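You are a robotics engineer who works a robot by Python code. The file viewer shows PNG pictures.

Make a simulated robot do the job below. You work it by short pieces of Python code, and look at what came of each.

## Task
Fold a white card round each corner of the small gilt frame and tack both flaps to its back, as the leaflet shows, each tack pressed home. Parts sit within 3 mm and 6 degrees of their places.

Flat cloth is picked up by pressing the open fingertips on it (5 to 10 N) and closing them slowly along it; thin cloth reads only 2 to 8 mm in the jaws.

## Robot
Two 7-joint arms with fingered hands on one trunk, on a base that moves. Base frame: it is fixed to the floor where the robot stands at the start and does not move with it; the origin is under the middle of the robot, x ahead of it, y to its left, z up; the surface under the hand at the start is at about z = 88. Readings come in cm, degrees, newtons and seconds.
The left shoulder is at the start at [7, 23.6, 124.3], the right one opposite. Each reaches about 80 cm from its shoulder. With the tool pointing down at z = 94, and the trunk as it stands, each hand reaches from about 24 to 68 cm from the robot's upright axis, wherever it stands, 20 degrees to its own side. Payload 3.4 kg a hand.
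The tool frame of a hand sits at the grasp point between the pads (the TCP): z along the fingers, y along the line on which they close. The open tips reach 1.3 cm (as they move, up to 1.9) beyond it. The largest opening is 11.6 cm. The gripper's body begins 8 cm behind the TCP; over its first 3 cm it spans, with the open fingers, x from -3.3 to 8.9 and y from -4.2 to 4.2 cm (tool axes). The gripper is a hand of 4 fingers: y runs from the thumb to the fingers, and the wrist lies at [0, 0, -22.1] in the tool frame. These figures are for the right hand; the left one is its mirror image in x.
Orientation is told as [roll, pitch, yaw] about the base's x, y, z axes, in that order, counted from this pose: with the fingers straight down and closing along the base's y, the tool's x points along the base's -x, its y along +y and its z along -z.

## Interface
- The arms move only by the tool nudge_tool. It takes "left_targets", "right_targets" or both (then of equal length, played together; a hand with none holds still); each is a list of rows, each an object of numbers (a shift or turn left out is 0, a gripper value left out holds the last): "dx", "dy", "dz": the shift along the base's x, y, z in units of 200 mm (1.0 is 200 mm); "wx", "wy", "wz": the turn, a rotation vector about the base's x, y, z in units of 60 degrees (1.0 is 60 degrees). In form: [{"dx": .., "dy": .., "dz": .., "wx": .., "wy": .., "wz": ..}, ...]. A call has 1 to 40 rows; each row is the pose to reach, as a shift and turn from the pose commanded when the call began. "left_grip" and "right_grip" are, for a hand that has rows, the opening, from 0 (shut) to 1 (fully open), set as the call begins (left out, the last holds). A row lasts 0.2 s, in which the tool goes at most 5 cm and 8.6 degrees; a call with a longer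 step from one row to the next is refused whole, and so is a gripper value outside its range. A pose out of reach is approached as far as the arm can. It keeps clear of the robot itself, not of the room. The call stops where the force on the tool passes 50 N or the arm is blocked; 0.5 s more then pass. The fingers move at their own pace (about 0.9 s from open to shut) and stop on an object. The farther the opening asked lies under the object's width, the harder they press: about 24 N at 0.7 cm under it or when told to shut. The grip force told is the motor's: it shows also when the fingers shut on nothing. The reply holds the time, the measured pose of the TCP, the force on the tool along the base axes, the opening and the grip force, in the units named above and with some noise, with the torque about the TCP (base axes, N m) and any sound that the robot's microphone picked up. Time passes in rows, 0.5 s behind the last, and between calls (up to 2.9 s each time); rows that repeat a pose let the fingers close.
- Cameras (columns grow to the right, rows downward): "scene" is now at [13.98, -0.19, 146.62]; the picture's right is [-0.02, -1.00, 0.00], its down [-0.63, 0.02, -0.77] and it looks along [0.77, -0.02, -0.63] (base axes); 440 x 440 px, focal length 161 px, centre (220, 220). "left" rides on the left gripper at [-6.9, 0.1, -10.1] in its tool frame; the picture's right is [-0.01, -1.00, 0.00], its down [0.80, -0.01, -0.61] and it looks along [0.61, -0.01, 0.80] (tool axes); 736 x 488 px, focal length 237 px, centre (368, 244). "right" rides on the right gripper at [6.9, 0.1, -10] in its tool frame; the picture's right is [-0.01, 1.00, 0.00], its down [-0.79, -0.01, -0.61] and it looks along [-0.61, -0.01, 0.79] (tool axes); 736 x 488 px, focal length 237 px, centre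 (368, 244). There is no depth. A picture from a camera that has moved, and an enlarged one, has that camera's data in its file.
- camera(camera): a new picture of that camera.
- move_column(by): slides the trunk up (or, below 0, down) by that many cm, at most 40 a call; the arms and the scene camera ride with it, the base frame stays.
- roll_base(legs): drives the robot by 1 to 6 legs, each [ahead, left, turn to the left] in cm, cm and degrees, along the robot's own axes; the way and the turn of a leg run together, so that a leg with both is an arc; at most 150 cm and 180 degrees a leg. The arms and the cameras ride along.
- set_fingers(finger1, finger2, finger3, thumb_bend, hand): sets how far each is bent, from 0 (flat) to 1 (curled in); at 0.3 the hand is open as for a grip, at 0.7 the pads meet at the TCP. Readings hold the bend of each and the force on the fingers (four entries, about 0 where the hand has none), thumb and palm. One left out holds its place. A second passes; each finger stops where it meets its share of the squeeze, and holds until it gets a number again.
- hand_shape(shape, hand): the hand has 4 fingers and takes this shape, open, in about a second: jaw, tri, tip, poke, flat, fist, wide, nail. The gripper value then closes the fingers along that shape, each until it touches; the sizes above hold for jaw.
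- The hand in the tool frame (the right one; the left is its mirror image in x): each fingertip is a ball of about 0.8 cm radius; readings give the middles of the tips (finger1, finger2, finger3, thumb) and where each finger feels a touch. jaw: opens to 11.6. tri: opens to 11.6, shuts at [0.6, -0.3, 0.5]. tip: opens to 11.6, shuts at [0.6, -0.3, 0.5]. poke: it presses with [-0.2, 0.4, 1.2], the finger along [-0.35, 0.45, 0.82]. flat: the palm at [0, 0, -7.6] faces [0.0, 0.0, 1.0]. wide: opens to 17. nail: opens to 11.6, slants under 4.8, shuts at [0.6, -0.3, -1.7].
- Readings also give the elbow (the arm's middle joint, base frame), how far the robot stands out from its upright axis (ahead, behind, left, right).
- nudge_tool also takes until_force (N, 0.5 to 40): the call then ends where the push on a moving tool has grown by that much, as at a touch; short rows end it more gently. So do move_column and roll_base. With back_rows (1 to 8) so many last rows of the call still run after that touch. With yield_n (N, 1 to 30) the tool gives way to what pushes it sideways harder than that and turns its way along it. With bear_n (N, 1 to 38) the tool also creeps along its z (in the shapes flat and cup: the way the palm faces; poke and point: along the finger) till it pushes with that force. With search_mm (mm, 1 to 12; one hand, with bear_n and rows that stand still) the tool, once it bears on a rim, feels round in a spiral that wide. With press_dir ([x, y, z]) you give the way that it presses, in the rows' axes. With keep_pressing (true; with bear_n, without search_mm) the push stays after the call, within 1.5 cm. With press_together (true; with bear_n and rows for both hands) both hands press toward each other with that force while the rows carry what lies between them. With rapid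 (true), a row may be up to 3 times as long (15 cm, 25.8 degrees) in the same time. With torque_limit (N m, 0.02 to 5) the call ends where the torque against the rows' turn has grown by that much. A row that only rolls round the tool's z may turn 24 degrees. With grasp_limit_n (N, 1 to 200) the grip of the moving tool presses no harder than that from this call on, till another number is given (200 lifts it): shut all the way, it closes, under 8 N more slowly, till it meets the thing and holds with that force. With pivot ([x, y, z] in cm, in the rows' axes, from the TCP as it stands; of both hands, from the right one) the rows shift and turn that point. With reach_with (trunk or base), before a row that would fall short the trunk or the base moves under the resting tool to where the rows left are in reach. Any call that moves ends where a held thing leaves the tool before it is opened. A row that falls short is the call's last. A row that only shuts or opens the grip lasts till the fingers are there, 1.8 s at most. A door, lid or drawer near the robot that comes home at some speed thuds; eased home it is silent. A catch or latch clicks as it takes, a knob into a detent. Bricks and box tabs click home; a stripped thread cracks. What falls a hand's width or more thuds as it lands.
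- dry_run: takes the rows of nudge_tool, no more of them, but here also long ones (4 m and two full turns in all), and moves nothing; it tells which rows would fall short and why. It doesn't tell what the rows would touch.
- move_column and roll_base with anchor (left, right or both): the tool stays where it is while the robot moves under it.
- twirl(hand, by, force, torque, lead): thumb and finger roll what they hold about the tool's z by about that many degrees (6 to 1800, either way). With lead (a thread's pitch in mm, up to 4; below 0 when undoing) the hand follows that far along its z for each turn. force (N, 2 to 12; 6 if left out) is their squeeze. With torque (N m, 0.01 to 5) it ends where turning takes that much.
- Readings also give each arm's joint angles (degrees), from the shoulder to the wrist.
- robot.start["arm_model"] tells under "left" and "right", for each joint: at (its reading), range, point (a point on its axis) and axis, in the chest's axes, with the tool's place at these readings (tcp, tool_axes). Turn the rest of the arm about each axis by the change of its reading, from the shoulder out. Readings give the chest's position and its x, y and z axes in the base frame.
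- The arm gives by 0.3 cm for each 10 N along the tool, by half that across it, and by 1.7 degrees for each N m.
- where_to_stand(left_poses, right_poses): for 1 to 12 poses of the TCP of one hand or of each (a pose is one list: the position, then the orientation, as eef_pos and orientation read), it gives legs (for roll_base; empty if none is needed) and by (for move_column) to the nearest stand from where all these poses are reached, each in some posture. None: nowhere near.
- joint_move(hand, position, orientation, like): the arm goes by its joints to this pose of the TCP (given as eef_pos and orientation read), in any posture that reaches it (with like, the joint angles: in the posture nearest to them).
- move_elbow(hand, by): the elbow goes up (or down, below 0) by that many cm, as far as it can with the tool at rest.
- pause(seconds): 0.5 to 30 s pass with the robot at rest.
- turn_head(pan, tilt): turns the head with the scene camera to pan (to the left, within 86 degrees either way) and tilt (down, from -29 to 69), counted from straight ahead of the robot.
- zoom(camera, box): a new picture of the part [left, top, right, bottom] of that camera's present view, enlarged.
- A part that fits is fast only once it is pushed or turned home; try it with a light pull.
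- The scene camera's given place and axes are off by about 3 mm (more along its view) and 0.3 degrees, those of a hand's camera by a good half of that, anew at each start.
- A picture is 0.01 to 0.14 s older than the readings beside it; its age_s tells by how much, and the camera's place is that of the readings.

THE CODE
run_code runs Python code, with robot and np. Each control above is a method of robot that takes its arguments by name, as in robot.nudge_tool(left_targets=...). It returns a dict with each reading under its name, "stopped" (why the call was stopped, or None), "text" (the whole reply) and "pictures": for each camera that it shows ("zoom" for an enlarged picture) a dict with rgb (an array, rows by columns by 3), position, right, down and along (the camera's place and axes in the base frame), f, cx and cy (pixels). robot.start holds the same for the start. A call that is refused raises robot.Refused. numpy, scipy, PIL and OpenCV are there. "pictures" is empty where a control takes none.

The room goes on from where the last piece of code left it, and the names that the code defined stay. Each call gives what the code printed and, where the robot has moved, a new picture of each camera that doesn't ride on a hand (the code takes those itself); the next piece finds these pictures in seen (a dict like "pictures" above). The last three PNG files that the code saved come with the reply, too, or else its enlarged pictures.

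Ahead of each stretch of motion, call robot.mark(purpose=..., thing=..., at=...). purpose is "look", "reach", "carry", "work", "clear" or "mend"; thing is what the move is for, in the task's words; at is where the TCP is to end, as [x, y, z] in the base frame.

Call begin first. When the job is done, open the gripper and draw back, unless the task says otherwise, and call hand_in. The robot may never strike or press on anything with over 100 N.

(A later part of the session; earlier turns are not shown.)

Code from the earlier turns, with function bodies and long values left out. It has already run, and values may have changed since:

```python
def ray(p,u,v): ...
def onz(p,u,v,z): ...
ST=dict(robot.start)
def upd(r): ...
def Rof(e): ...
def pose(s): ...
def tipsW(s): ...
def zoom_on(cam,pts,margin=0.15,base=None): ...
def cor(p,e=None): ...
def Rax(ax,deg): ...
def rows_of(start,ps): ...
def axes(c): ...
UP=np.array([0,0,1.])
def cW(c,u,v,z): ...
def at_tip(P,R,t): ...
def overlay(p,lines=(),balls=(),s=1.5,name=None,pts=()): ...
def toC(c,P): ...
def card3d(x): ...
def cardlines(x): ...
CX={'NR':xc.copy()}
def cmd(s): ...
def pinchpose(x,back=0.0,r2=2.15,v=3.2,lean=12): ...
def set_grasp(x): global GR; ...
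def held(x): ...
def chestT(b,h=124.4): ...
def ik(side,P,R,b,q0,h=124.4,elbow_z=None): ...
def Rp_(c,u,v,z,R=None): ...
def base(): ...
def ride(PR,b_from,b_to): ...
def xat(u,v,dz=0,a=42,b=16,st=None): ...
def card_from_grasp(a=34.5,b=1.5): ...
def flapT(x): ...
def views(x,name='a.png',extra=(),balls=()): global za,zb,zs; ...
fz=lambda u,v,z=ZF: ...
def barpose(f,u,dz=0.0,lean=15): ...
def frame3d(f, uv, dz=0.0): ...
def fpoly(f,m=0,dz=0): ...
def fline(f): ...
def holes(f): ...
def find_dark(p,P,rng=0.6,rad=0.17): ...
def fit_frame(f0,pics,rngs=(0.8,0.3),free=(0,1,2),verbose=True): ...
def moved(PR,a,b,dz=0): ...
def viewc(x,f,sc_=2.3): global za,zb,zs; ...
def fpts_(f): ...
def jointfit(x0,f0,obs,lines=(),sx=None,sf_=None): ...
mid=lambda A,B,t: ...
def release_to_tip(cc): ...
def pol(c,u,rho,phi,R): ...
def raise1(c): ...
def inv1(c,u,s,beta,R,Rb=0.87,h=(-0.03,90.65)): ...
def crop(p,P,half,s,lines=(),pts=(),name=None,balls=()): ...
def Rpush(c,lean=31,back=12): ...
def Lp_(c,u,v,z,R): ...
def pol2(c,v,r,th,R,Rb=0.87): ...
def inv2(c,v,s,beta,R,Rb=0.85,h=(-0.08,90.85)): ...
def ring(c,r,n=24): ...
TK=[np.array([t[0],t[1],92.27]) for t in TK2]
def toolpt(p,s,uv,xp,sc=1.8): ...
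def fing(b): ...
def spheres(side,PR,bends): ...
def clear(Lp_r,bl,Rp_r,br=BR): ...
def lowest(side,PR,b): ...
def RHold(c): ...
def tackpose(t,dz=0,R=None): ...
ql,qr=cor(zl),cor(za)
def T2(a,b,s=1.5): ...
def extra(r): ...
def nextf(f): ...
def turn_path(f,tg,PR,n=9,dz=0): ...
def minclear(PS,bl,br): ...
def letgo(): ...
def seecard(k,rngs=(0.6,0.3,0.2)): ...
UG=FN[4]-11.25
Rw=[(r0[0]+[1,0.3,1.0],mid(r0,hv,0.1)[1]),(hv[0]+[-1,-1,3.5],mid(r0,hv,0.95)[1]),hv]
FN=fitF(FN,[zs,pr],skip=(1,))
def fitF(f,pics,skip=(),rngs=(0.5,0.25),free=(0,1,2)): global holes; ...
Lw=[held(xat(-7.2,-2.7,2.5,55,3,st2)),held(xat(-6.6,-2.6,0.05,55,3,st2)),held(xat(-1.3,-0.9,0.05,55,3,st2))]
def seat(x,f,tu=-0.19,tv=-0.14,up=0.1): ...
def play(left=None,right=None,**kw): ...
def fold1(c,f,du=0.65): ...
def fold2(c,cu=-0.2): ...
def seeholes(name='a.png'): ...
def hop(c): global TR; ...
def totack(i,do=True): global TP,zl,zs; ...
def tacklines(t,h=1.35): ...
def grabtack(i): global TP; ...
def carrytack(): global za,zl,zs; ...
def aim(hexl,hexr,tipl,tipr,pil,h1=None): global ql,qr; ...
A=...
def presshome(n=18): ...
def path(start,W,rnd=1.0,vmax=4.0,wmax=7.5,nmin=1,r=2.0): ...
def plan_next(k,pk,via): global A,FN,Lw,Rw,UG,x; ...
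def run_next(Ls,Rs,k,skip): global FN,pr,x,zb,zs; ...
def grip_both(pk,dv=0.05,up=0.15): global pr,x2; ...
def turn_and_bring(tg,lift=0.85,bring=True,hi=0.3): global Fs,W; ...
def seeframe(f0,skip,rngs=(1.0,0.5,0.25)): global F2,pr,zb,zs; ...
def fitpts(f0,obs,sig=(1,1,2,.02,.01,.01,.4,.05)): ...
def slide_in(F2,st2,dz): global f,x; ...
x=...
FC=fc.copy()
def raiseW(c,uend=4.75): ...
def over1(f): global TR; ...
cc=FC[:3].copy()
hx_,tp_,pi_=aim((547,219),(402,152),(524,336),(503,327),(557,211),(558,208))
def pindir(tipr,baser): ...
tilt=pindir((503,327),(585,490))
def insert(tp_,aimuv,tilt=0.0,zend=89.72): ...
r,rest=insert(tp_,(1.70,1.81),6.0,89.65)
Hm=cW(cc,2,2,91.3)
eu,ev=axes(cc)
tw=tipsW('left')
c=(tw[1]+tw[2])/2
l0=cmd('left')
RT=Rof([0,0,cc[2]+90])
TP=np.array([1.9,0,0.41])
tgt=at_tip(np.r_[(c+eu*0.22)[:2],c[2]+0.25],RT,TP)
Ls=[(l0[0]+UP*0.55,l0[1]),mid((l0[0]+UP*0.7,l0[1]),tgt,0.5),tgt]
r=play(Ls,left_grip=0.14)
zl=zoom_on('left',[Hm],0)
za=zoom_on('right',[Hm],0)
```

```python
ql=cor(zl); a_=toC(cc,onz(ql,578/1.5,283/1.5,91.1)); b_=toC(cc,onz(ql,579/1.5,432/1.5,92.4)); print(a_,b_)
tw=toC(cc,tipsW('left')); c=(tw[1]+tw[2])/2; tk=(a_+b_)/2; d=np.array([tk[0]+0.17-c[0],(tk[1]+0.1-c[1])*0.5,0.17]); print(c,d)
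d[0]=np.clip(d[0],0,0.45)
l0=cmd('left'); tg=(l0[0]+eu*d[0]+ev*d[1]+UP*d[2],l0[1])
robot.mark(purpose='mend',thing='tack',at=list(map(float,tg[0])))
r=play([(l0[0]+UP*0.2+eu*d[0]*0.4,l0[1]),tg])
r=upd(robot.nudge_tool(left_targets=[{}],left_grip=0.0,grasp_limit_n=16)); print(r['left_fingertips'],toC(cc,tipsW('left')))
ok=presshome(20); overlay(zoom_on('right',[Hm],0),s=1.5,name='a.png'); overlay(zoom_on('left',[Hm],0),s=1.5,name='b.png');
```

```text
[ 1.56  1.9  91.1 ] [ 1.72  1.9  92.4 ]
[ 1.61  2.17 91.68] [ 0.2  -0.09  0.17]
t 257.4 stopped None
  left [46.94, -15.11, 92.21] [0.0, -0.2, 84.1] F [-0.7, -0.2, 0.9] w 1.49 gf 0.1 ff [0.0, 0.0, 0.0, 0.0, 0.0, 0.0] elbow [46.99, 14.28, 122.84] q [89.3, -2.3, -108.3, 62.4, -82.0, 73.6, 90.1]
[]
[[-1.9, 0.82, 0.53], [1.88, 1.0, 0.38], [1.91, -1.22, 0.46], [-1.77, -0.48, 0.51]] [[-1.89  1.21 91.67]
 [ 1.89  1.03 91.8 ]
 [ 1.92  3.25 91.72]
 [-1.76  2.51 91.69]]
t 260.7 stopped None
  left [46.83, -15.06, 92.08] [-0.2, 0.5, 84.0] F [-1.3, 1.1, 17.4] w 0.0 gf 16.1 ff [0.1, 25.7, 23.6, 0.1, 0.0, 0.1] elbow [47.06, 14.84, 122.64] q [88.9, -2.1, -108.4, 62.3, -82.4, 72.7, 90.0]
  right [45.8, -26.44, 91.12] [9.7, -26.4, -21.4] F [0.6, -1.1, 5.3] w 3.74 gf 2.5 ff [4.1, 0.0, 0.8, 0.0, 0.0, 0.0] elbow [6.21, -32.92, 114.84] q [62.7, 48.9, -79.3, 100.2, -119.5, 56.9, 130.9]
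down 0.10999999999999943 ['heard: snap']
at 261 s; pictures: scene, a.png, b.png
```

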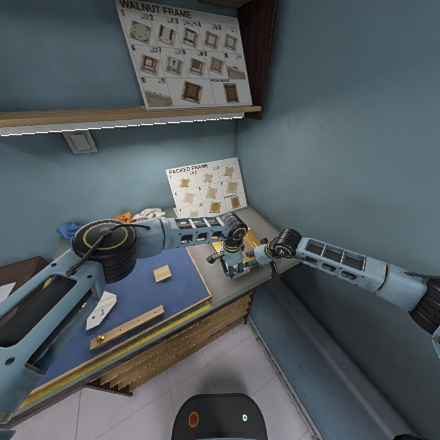

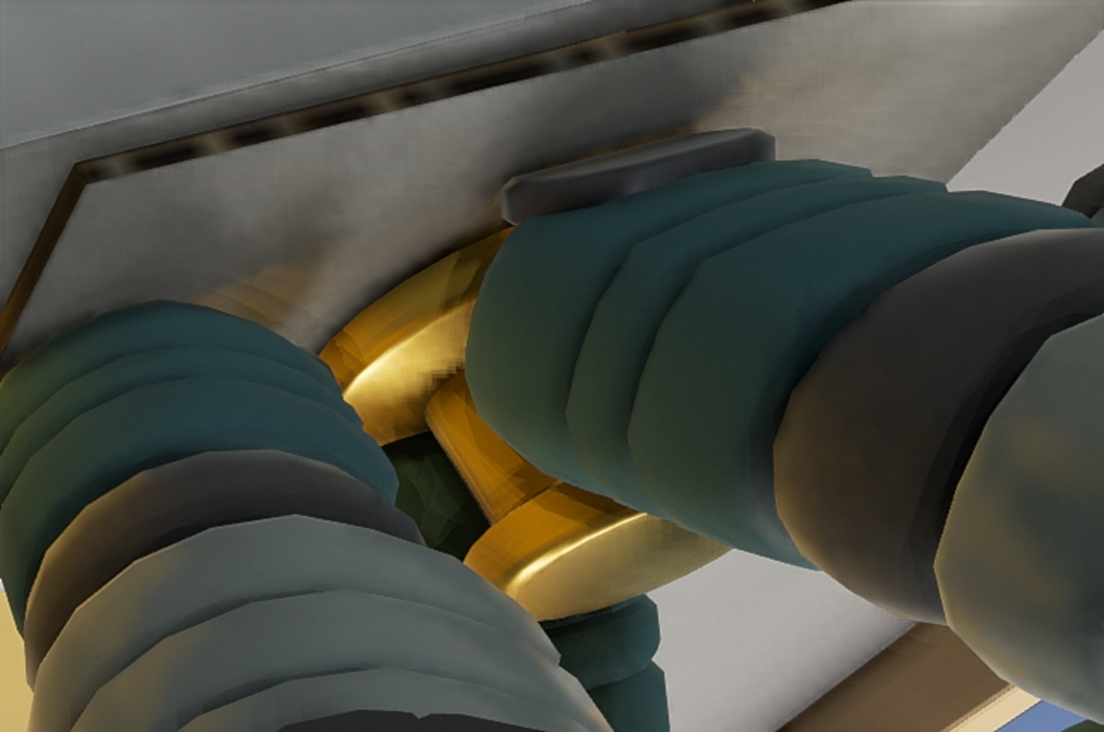

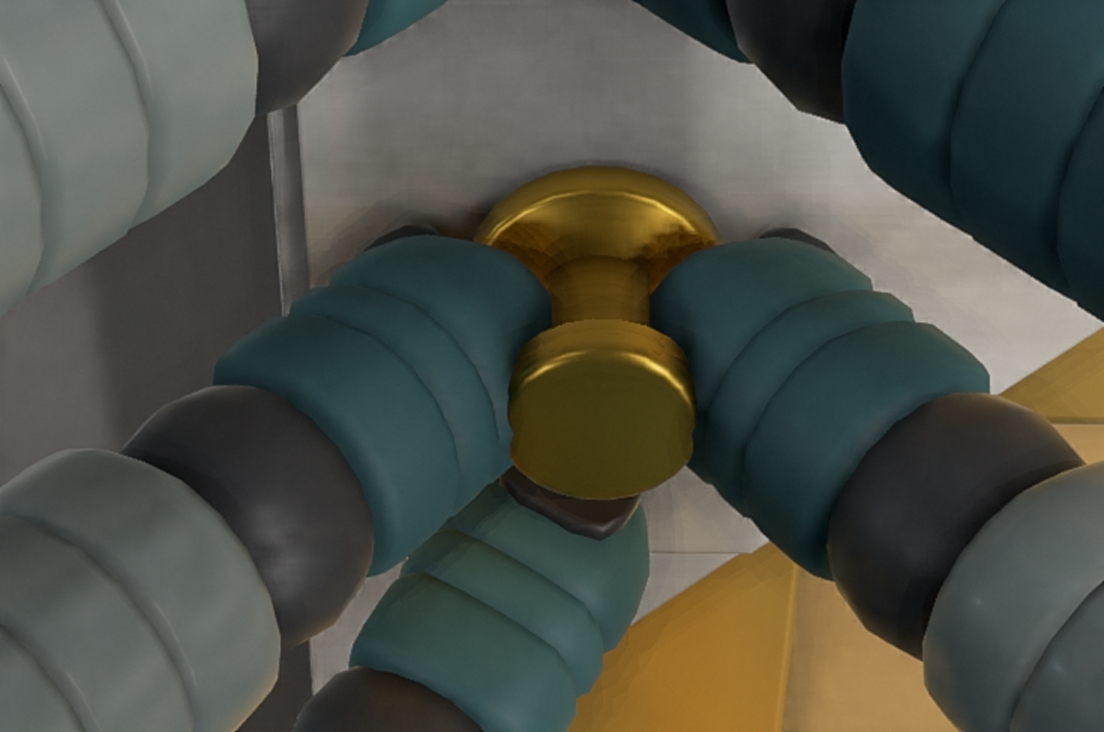

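```python
def pulltest(dz=0.95):
    eu,ev=axes(cc); l0=cmd('left'); r0=cmd('right')
    Lt=(l0[0]+UP*dz,l0[1]); Ls=[mid(l0,Lt,t) for t in (0.4,0.7,0.9,1,1)]
    Rs=[(r0[0]+eu*a+UP*b,r0[1]) for a,b in ((0,0.1),(0.1,0.8),(0.4,2.2),(0.8,3.3),(0.9,3.7))]
    robot.mark(purpose='work',thing='tack',at=list(map(float,Lt[0])))
    z1=pose('left')[0][2]; r=play(Ls,Rs); print('up',pose('left')[0][2]-z1)
    za2=zoom_on('right',[cW(cc,-1,-1,88),cW(cc,9,0,88),cW(cc,0,9,92)],0); overlay(za2,s=1.5,name='b.png'); overlay(zoom_on('left',[Hm],0),s=1.5,name='a.png')
pulltest()
pz=seecard('NL'); overlay(pz,cardlines(CX['NL']),s=2,name='c.png');
```

```text
t 262.8 stopped None
  left [46.91, -15.03, 92.09] [0.0, -0.3, 84.0] F [0.7, -0.1, -0.5] w 0.0 gf 16.1 ff [0.1, 16.3, 17.7, 0.1, 0.0, 0.1] elbow [47.1, 14.73, 122.63] q [89.3, -2.0, -108.4, 63.0, -82.2, 73.4, 90.5]
  right [45.73, -27.46, 94.67] [9.0, -26.2, -20.9] F [-0.3, 0.2, 0.4] w 3.61 gf 0.1 ff [0.0, 0.1, 0.0, 0.0, 0.1, 0.0] elbow [5.42, -33.53, 116.73] q [65.7, 50.9, -76.9, 102.6, -116.1, 61.3, 129.3]
[]
up 0.010000000000005116
NL [62.07 31.74 -4.85 90.71  0.53  0.01 37.59  1.44] 0.006 4
at 263 s; pictures: scene, b.png, a.png, c.png
```

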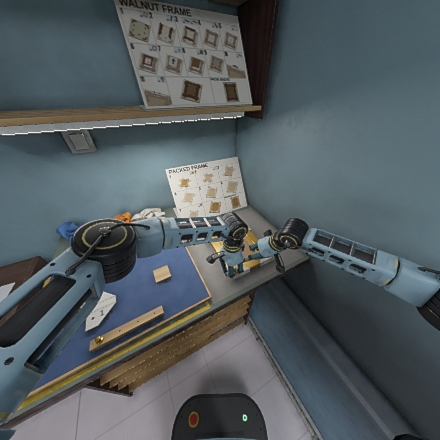

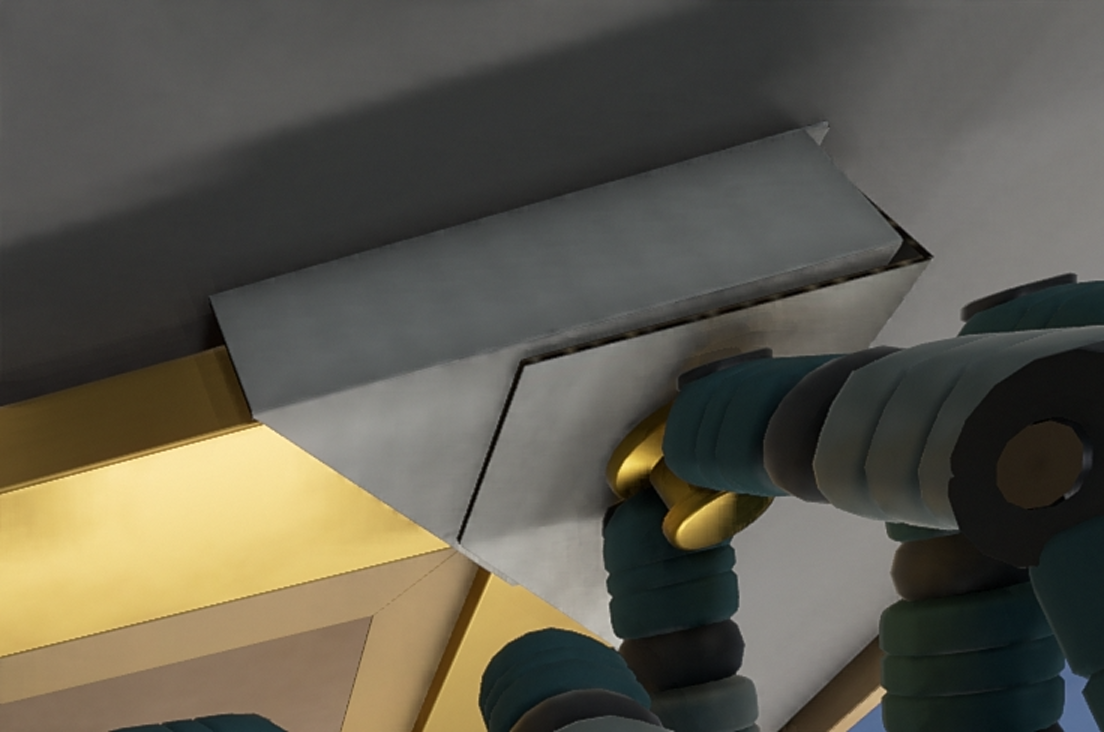

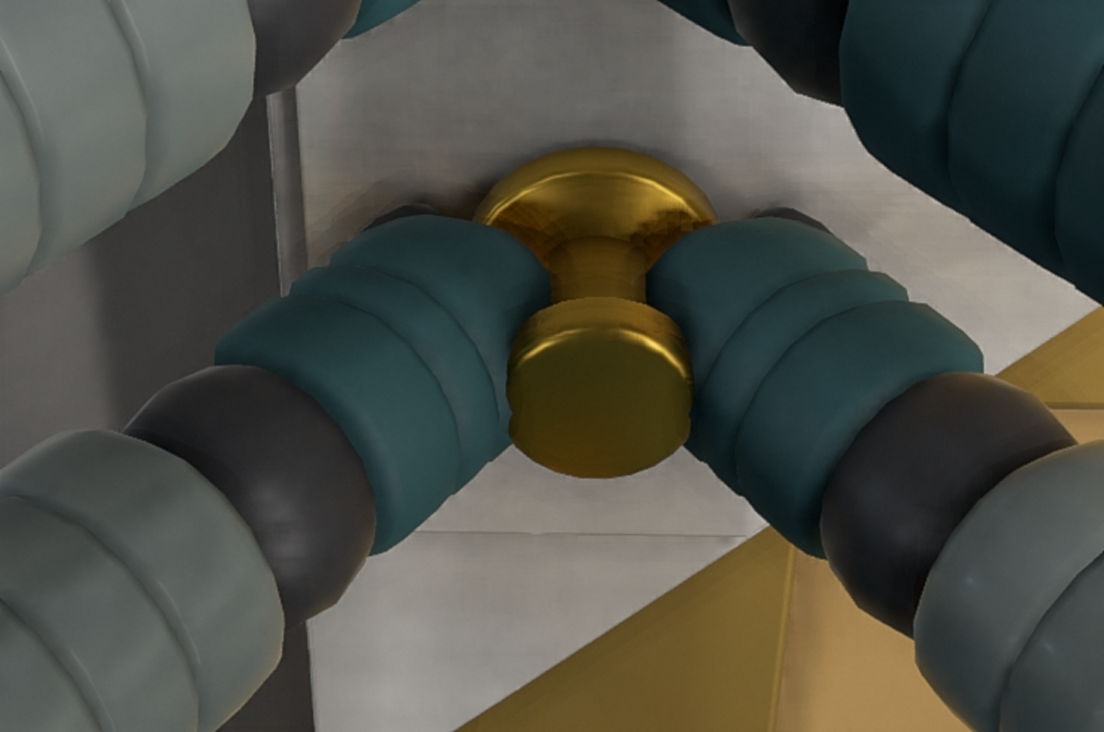

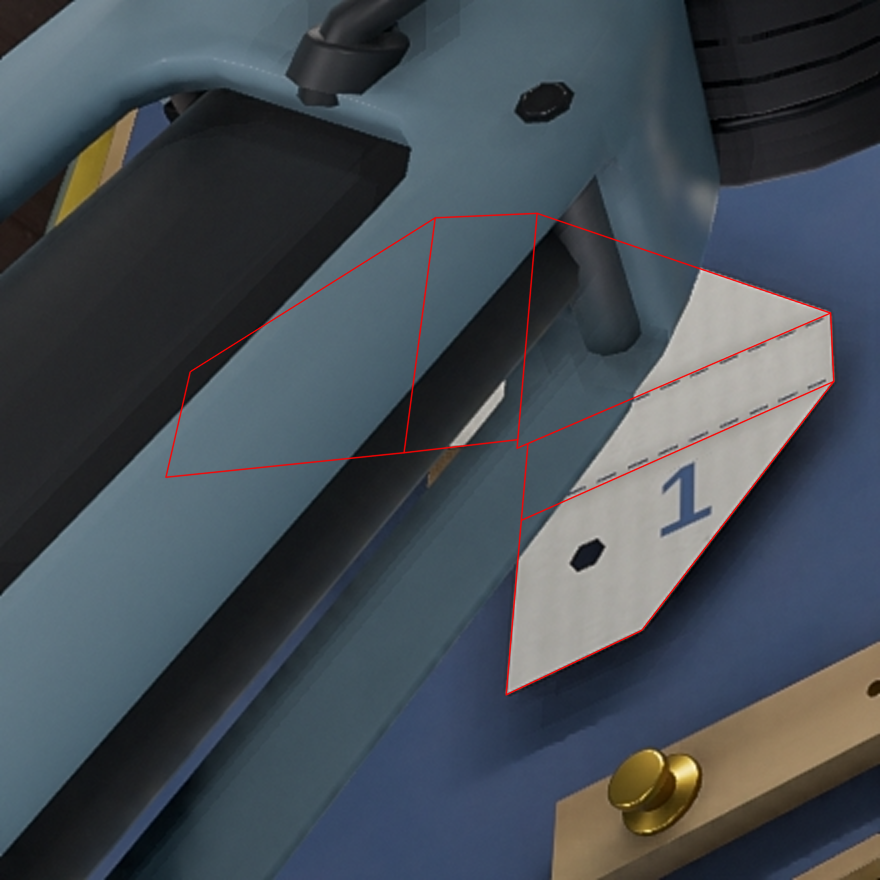

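```python
l0=cmd('left'); robot.mark(purpose='work',thing='tack',at=list(map(float,l0[0]+UP*0.3)))
z1=pose('left')[0][2]; r=play([(l0[0]+UP*0.18,l0[1]),(l0[0]+UP*0.33,l0[1])]); print('up',pose('left')[0][2]-z1)
za3=zoom_on('right',[cW(cc,-1,-1,88),cW(cc,9,0,88),cW(cc,0,9,92)],0); overlay(za3,s=1.5,name='b.png');
PK=dict(r2=2.15,v=3.2,lean=12)
Ls,Rs,ok=plan_next('NL',PK,[57.5,34,101.5]); print([w[0].round(1).tolist() for w in Ls])
qq=ST['left_joint angles']
for w in Ls[3:]+[pinchpose(x)]:
    qq,e,el=ik('left',w[0],w[1],base(),qq,elbow_z=6); print(qq.round(0),round(e,2),el.round(0))
```

```text
t 263.5 stopped None
  left [46.88, -14.95, 92.33] [0.1, -0.3, 84.0] F [-0.1, -0.5, -3.2] w 0.0 gf 16.0 ff [0.0, 16.6, 16.1, 0.0, 0.0, 0.0] elbow [46.99, 14.62, 122.91] q [89.6, -1.8, -108.3, 63.4, -82.1, 73.6, 90.7]
[]
up 0.23999999999999488
20 20 (np.float64(3.54), 'f2p', 'f1p')
left lows [91.5, 92.3, 94.0, 95.3, 97.3, 97.6, 97.6, 97.7, 97.9, 98.0, 98.1, 98.3, 98.4, 98.6, 98.8, 98.9, 98.1, 96.9, 94.9, 93.7]
left hand would fall short: row 13 (row 13: joint 4 at its end (1 is at the shoulder); short by 3.1 cm and 5.0 degrees; another posture of the arm reaches the last pose; with reach_with the robot looks for a place from which the rows are in reach)
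left fingertips at the last pose, as now bent (base frame): [[67.0, 39.2, 95.5], [63.2, 39.0, 95.0], [63.1, 37.7, 96.4], [66.8, 38.6, 96.3]]
right fingertips at the last pose, as now bent (base frame): [[54.8, -10.8, 90.6], [58.0, -17.0, 91.8], [57.8, -19.0, 92.3], [54.4, -14.5, 94.0]]
[[46.8, -15.1, 92.8], [46.8, -15.1, 93.6], [46.8, -15.1, 95.3], [47.0, -14.1, 96.7], [47.5, -11.2, 98.8], [48.3, -7.3, 99.2], [49.2, -3.3, 99.4], [50.1, 0.8, 99.7], [51.0, 4.8, 99.9], [51.9, 8.8, 100.1], [52.8, 12.8, 100.3], [53.7, 16.9, 100.5], [54.6, 20.9, 100.8], [55.5, 24.9, 101.0], [56.4, 28.9, 101.2], [57.5, 32.8, 101.3], [59.7, 36.0, 100.6], [62.4, 38.6, 99.5], [64.4, 39.4, 97.7], [64.9, 38.9, 96.5]]
[  99.    1. -113.   71.  -75.   71.   91.] 0.0 [ 48.  15. 128.]
[ 101.   10. -109.   85.  -82.   72.   93.] 0.0 [ 50.  19. 129.]
[ 101.   20. -108.   99.  -89.   71.   93.] 0.0 [ 52.  24. 129.]
[ 102.   31. -109.  111.  -96.   70.   91.] 0.0 [ 53.  29. 129.]
[ 103.   41. -111.  121. -102.   68.   88.] 0.0 [ 54.  34. 129.]
[ 106.   53. -115.  130. -107.   66.   82.] 0.0 [ 53.  39. 129.]
[ 113.   65. -123.  138. -111.   61.   73.] 0.0 [ 50.  45. 129.]
[ 135.   77. -147.  143. -113.   56.   60.] 0.0 [ 47.  50. 128.]
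[  24.  100.  -38.  144. -109.   48.   41.] 0.28 [ 42.  54. 128.]
[  63.  110.  -79.  144. -101.   42.   18.] 0.2 [ 36.  57. 128.]
[ 73. 120. -91. 142. -89.  39.  -8.] 0.0 [ 31.  59. 128.]
[ 77. 127. -95. 136. -72.  39. -35.] 0.0 [ 28.  59. 127.]
[ 78. 130. -98. 128. -57.  43. -59.] 0.0 [ 26.  59. 127.]
[  80.  127. -101.  116.  -46.   49.  -79.] 0.0 [ 27.  59. 126.]
[  82.  120. -105.  102.  -36.   55.  -97.] 0.0 [ 31.  59. 125.]
[  86.  113. -111.   92.  -31.   59. -107.] 0.0 [ 33.  59. 124.]
[  89.  111. -115.   90.  -30.   59. -109.] 0.0 [ 34.  58. 123.]
[  97.  108. -125.   90.  -31.   53. -109.] 0.0 [ 36.  58. 122.]
at 264 s; pictures: scene, b.png
```

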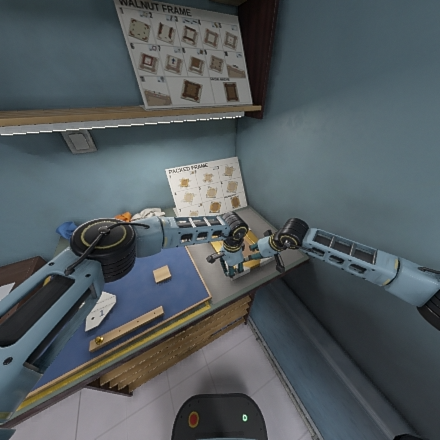

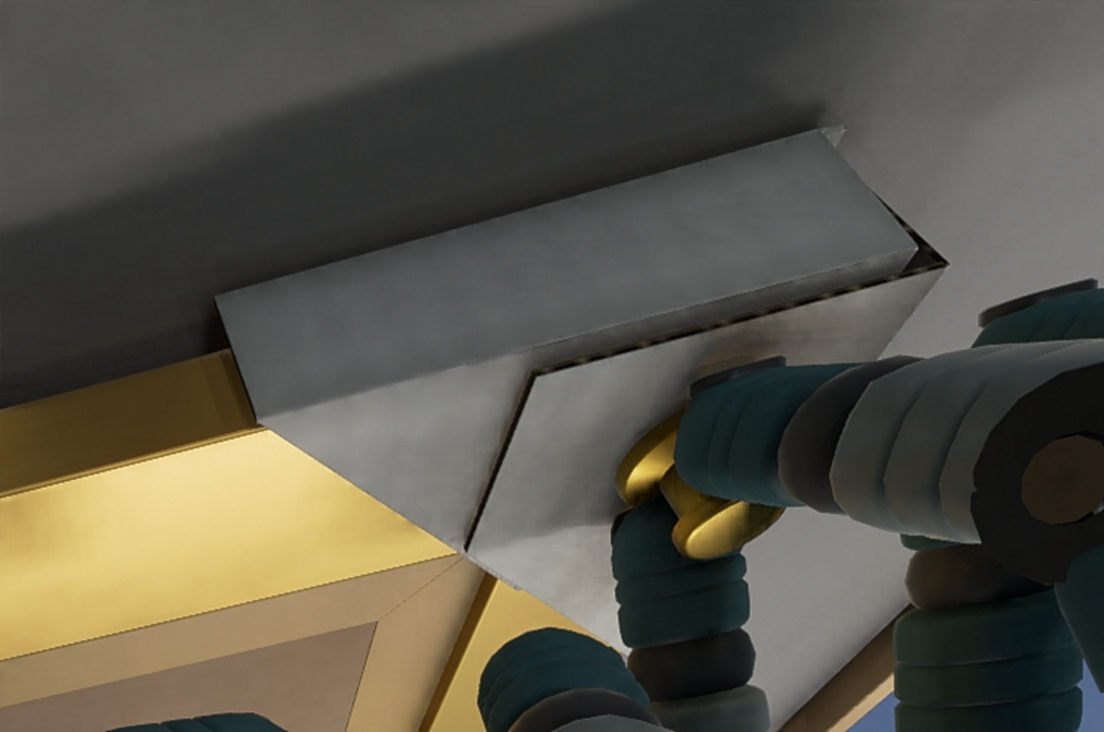

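```python
def plan_next2(k,pk,vias):
    global FN,UG,x,Lw,Rw,A
    FN=nextf(FC); UG=FN[4]-11.25; x=CX[k]; A=pinchpose(x,4.2,**pk); B6=pinchpose(x,6.5,**pk)
    l0=cmd('left'); r0=cmd('right'); eu,ev=axes(cc)
    L1=[(l0[0]-UP*0.3,l0[1]),(l0[0]+UP*0.5,l0[1]),(l0[0]+UP*2.2,l0[1])]
    Lw=[(l0[0]+UP*5.7-eu*2,mid(l0,A,0.05)[1])]+[(np.array(v),mid(l0,A,t)[1]) for v,t in vias]+[(B6[0]+UP*0.8,A[1]),A]
    Ls=L1+path(L1[-1],Lw,2.0,4.2,7.8,1,1.5)
    hv=barpose(FN,UG,2.2)
    Rw=[(r0[0]+[1,0.3,1.0],mid(r0,hv,0.1)[1]),(hv[0]+[-1,-1,3.5],mid(r0,hv,0.95)[1]),hv]
    P=path(r0,Rw,1.5,4,7.5,len(Ls)-4); Rs=[r0]*(len(Ls)-len(P))+P
    print(len(Ls),len(Rs),minclear({'left':Ls,'right':Rs},[.63]*4,[.53]*4))
    P=card3d(x); cp=np.array([P['ti2']+(P['to2']-P['ti2'])*a+(P['wi2']-P['ti2'])*b for a in (0,.5,1) for b in (0,.3,.6)])
    print('to flap',[round(float((lambda S,ra,na:(np.linalg.norm(S[:,None]-cp[None],axis=2)-ra[:,None]).min())(*spheres('left',w,[.63]*4))),1) for w in Ls[-8:]])
    d=robot.dry_run(left_targets=rows_of(l0,Ls+[pinchpose(x,0,**pk)]),right_targets=rows_of(r0,Rs+[Rs[-1]])); print(d['text'].split('\n')[0])
    return Ls,Rs,'every row' in d['text']
PK=dict(r2=2.15,v=3.2,lean=10)
Ls,Rs,ok=plan_next2('NL',PK,[([65,12,100.],0.55),([65.5,36,101.],0.9)])
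qq=ST['left_joint angles']
for w in Ls[3:]+[pinchpose(x,0,**PK)]:
    qq,e,el=ik('left',w[0],w[1],base(),qq,elbow_z=5); print(w[0].round(0),qq.round(0),round(e,2),el.round(0))
ps=dict(robot.start['pictures']['scene']); ps['cam']='scene'; overlay(ps,s=2.4,name='a.png',pts=[[33,58,123],[61,56,110],[61,56,88],[33,58,88]]);
```

```text
21 21 (np.float64(3.53), 'f2p', 'f1p')
to flap [11.8, 8.7, 6.0, 4.1, 3.2, 1.7, 1.2, 1.2]
every row is in reach
[ 47. -14.  96.] [  96.    2. -110.   71.  -79.   73.   92.] 0.0 [ 49.  16. 126.]
[ 48. -12.  98.] [  98.   10. -107.   83.  -84.   73.   91.] 0.0 [ 51.  19. 127.]
[50. -8. 99.] [  98.   19. -106.   93.  -90.   72.   89.] 0.0 [ 52.  23. 128.]
[53. -5. 99.] [  99.   29. -107.  101.  -95.   70.   84.] 0.0 [ 53.  28. 128.]
[55. -2. 99.] [ 100.   38. -108.  108.  -99.   67.   77.] 0.0 [ 54.  32. 128.]
[57.  1. 99.] [ 101.   48. -110.  113. -102.   63.   69.] 0.0 [ 53.  37. 127.]
[ 60.   4. 100.] [ 103.   57. -113.  117. -104.   59.   59.] 0.0 [ 52.  41. 127.]
[ 62.   8. 100.] [ 106.   65. -117.  118. -103.   53.   47.] 0.0 [ 51.  45. 127.]
[ 64.  11. 100.] [ 113.   74. -125.  119. -100.   48.   33.] 0.0 [ 49.  48. 127.]
[ 65.  15. 100.] [ 132.   81. -146.  119.  -95.   43.   17.] 0.0 [ 46.  51. 127.]
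[ 65.  19. 100.] [ 21.  96. -35. 120. -87.  40.  -1.] 0.0 [ 43.  54. 126.]
[ 65.  23. 100.] [ 62. 101. -78. 119. -75.  39. -22.] 0.0 [ 40.  56. 126.]
[ 65.  27. 101.] [ 74. 107. -90. 115. -63.  41. -44.] 0.0 [ 37.  57. 126.]
[ 65.  30. 101.] [ 78. 111. -95. 110. -52.  45. -63.] 0.0 [ 35.  58. 126.]
[ 65.  34. 101.] [  81.  113. -100.  103.  -43.   52.  -80.] 0.0 [ 34.  58. 125.]
[ 65.  38. 100.] [  86.  113. -105.   95.  -37.   59.  -95.] 0.0 [ 34.  58. 124.]
[65. 39. 98.] [  92.  111. -114.   89.  -34.   62. -104.] 0.0 [ 34.  58. 123.]
[65. 39. 97.] [  96.  111. -119.   87.  -33.   62. -107.] 0.0 [ 35.  58. 122.]
[66. 36. 94.] [ 105.  108. -130.   88.  -35.   56. -106.] 0.0 [ 36.  57. 121.]
at 264 s; pictures: scene, a.png
```

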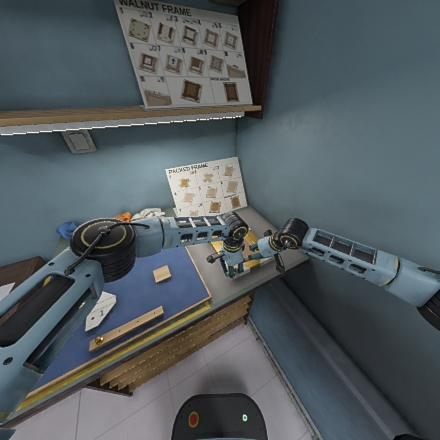

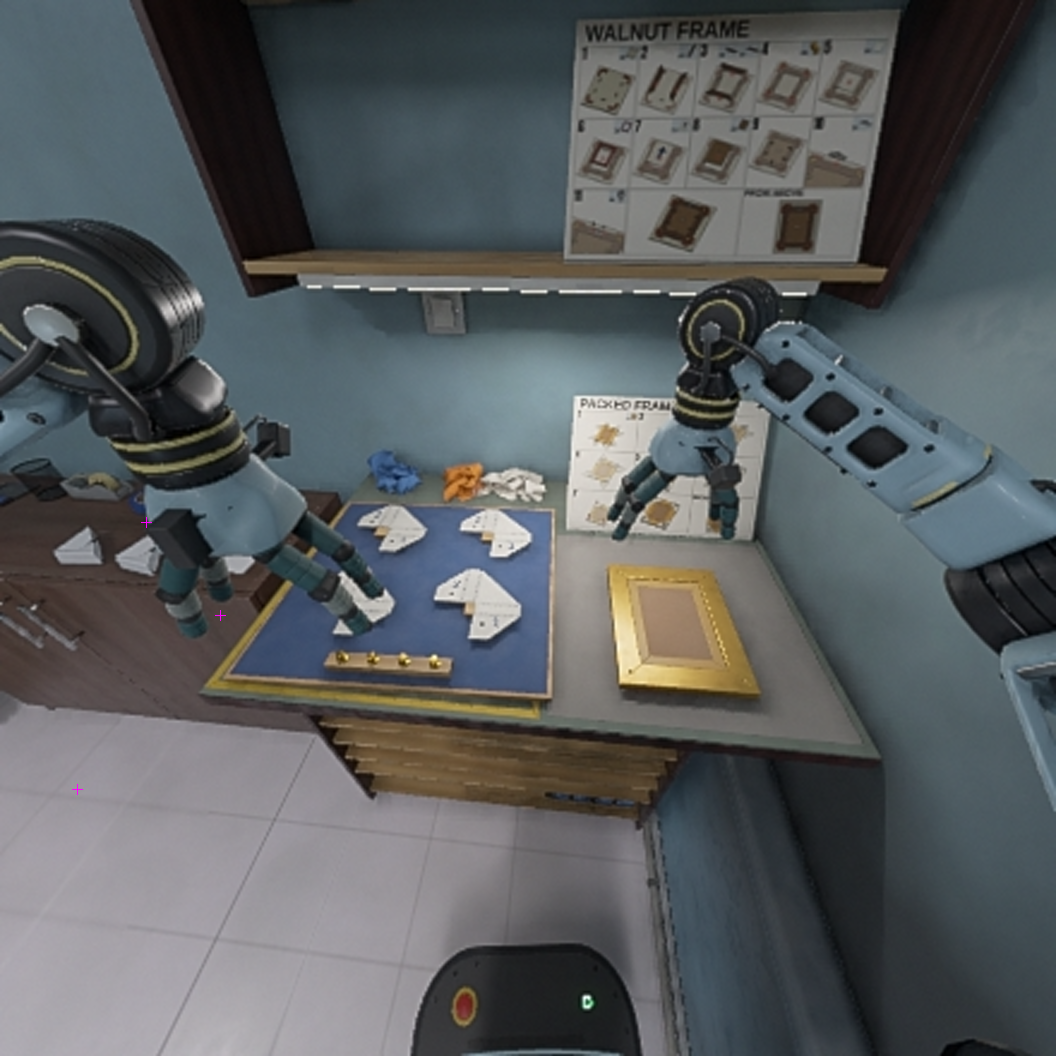

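```python
import inspect
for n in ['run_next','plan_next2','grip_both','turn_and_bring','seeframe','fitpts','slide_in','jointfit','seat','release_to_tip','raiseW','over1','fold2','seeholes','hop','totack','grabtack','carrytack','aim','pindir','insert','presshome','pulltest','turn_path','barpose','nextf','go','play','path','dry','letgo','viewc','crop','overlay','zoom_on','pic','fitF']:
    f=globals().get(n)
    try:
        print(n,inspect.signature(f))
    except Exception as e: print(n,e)
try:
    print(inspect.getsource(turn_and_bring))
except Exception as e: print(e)
print(ok,len(Ls),len(Rs),PK,FC,CX['NL'],TK[0])
```

```text
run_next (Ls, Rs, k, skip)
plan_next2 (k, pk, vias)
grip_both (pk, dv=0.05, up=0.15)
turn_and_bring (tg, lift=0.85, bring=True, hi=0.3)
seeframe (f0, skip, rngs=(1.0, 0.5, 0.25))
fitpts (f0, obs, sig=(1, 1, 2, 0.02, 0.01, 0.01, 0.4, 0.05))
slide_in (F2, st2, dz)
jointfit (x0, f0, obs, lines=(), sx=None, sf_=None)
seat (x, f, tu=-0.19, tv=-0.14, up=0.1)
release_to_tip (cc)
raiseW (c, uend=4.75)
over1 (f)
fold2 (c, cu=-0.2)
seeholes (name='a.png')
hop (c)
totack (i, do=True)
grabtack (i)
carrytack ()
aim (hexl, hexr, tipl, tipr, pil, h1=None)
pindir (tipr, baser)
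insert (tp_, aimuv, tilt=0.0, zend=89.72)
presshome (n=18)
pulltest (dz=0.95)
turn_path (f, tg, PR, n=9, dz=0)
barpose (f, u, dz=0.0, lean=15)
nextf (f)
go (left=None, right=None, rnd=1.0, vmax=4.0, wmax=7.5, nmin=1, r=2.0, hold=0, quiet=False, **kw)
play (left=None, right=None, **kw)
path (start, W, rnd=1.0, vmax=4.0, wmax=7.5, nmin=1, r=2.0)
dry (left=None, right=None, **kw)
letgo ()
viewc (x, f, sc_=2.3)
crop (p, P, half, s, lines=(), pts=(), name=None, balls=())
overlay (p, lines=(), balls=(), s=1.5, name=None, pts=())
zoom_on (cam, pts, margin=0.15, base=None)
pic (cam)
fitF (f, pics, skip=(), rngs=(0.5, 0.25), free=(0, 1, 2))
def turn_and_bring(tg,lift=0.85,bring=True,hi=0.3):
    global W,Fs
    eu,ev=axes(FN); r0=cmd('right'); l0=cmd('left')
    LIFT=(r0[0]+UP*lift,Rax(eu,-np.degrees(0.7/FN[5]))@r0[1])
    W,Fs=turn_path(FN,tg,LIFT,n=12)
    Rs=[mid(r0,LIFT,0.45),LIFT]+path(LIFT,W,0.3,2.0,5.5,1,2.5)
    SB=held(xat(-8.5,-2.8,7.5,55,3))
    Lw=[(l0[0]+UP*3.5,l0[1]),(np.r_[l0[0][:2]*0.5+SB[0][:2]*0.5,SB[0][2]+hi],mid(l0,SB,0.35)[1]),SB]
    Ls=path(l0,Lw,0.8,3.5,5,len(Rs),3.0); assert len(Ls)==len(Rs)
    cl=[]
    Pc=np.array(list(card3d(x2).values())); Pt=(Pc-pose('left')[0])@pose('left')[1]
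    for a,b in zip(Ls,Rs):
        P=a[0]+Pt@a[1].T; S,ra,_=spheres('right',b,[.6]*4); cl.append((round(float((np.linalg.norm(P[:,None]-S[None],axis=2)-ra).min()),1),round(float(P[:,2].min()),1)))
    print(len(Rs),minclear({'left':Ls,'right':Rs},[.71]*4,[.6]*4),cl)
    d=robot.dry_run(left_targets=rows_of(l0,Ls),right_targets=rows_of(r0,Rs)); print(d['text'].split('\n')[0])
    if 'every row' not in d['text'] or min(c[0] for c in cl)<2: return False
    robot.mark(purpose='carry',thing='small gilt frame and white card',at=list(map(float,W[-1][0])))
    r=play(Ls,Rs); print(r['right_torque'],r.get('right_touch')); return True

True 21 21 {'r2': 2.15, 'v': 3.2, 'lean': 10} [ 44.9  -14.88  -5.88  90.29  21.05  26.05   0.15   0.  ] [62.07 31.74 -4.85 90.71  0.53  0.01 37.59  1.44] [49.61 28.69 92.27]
at 264 s; pictures: none, as the robot has not moved
```

```python
run_next(Ls,Rs,'NL',(1,2,3))
```

```text
t 269.1 stopped None
  left [65.12, 38.91, 96.13] [-51.1, -6.1, 3.3] F [0.6, 0.7, -0.6] w 2.01 gf 0.0 ff [0.1, 0.0, 0.0, 0.1, 0.1, 0.1] elbow [32.89, 58.03, 117.58] q [121.3, 117.5, -130.2, 87.9, -50.7, 68.8, -96.7]
  right [56.01, -17.54, 92.52] [-15.0, -0.1, -5.6] F [-1.2, -0.1, -0.3] w 4.6 gf 0.2 ff [0.0, 0.0, 0.1, 0.0, 0.1, 0.0] elbow [26.39, -15.87, 118.78] q [77.8, -8.0, -88.9, 37.0, -113.8, 86.8, 110.1]
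[]
[[16.57 -1.31 91.19]
 [12.9  -1.36 91.3 ]
 [12.83  4.58 92.81]
 [16.57  4.59 92.85]] [[ 6.39  4.33 -2.26]
 [ 5.79  0.63 -2.36]
 [ 5.64  0.6   1.5 ]
 [ 6.38  4.35  1.48]]
[62.09 31.72 -5.03 90.7   0.9  -0.64 36.53  2.74] 0.008503002682474087 9
at 269 s; pictures: scene, a.png, b.png, c.png
```

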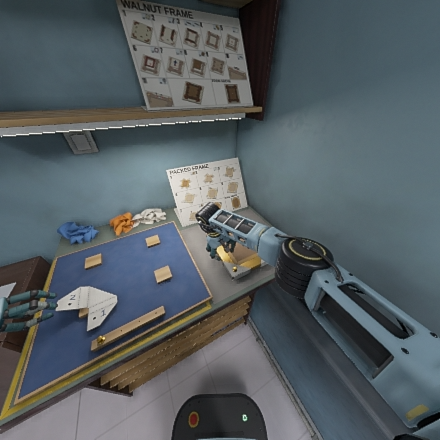

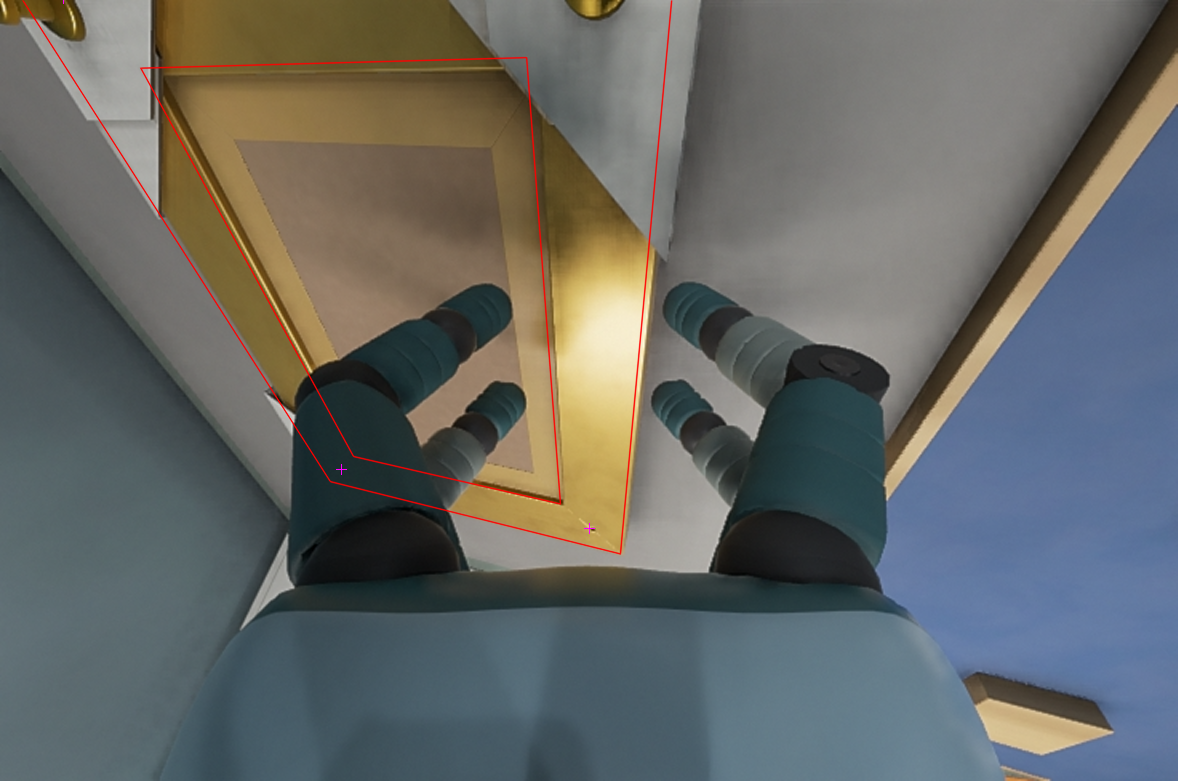

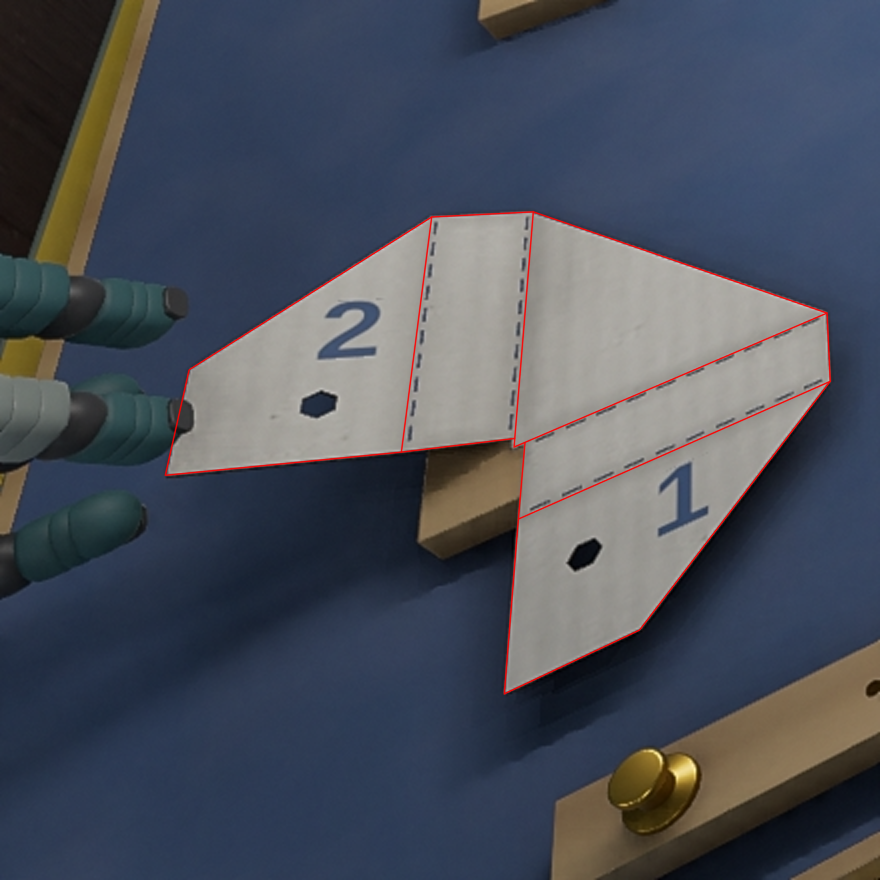

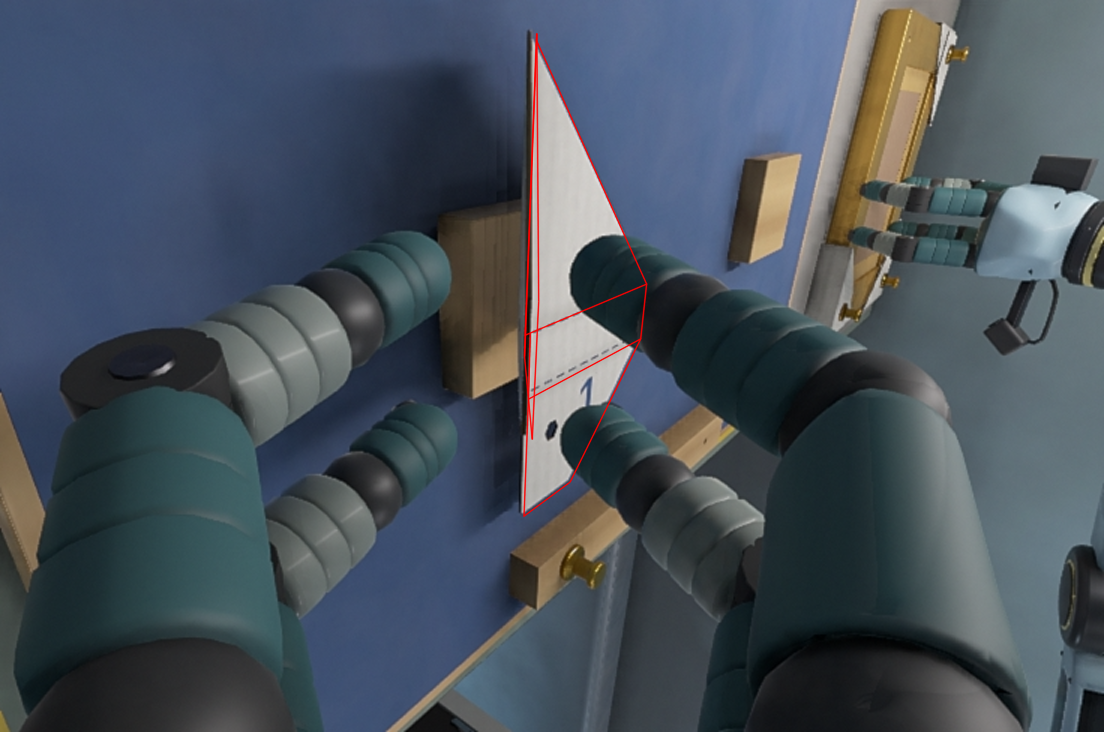

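```python
grip_both(PK,dv=-0.05)
```

```text
t 270.8 stopped None
  left [65.6, 35.65, 93.5] [-50.7, -6.1, 2.7] F [0.0, 0.4, 0.5] w 2.01 gf 0.0 ff [0.0, 0.0, 0.0, 0.0, 0.1, 0.0] elbow [34.79, 57.35, 117.68] q [123.7, 113.7, -138.9, 88.8, -48.7, 61.4, -97.9]
  right [55.98, -17.61, 90.51] [-15.0, -0.1, -5.6] F [0.1, -0.8, 0.8] w 4.6 gf 0.2 ff [0.0, 0.1, 0.0, 0.0, 0.1, 0.1] elbow [26.57, -14.85, 117.51] q [75.9, -10.0, -89.7, 32.6, -114.4, 84.1, 108.7]
   miss left [ 0.04 -0.   -0.53] 0.51
   miss right [ 0.05 -0.02 -0.11] 0.29
    ["left joints allow a turn about the tool's z of: [80.0, -290.0]", "right joints allow a turn about the tool's z of: [60.0, -280.0]"]
[[16.59 -1.24 89.18]
 [12.92 -1.29 89.29]
 [12.86  4.66 90.8 ]
 [16.6   4.66 90.84]] [[ 2.26  5.06 -2.24]
 [ 1.69  1.35 -2.36]
 [ 1.53  1.31  1.5 ]
 [ 2.24  5.06  1.5 ]]
t 272.5 stopped None
  left [65.55, 35.73, 93.55] [-50.8, -6.1, 2.7] F [0.1, 0.3, 0.0] w 0.0 gf 22.0 ff [20.4, 19.0, 19.0, 0.0, 20.4, 0.1] elbow [34.79, 57.35, 117.68] q [123.7, 113.6, -139.0, 88.8, -48.6, 61.3, -97.9]
  right [56.19, -17.35, 90.79] [-15.5, -0.4, -5.5] F [-0.3, 3.4, 7.0] w 2.86 gf 21.8 ff [16.6, 17.1, 25.1, 0.0, 22.4, 0.0] elbow [26.58, -14.65, 118.17] q [76.1, -10.2, -89.9, 32.8, -114.6, 84.3, 109.0]
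[[16.52 -0.57 89.88]
 [12.65 -0.38 89.91]
 [12.67  3.23 91.02]
 [16.5   3.18 90.96]] [[ 2.3   5.05 -1.08]
 [ 1.78  1.26 -1.08]
 [ 1.8   1.24  0.07]
 [ 2.52  4.92  0.03]] [[1.85, 1.52, 0.49], [-1.9, 1.44, 0.49], [-1.96, -1.99, 1.09], [1.9, -1.96, 1.12]]
[62.11 31.85 -4.91 90.69  1.02 -1.06 36.76  2.88  1.06 -6.69] 0.008315804329414169 9
(array([ 2.38,  3.15, -0.23]), array([[-0.16,  0.12, -0.98],
       [-0.99, -0.02,  0.16],
       [ 0.  ,  0.99,  0.12]]))
at 272 s; pictures: scene, a.png, b.png
```

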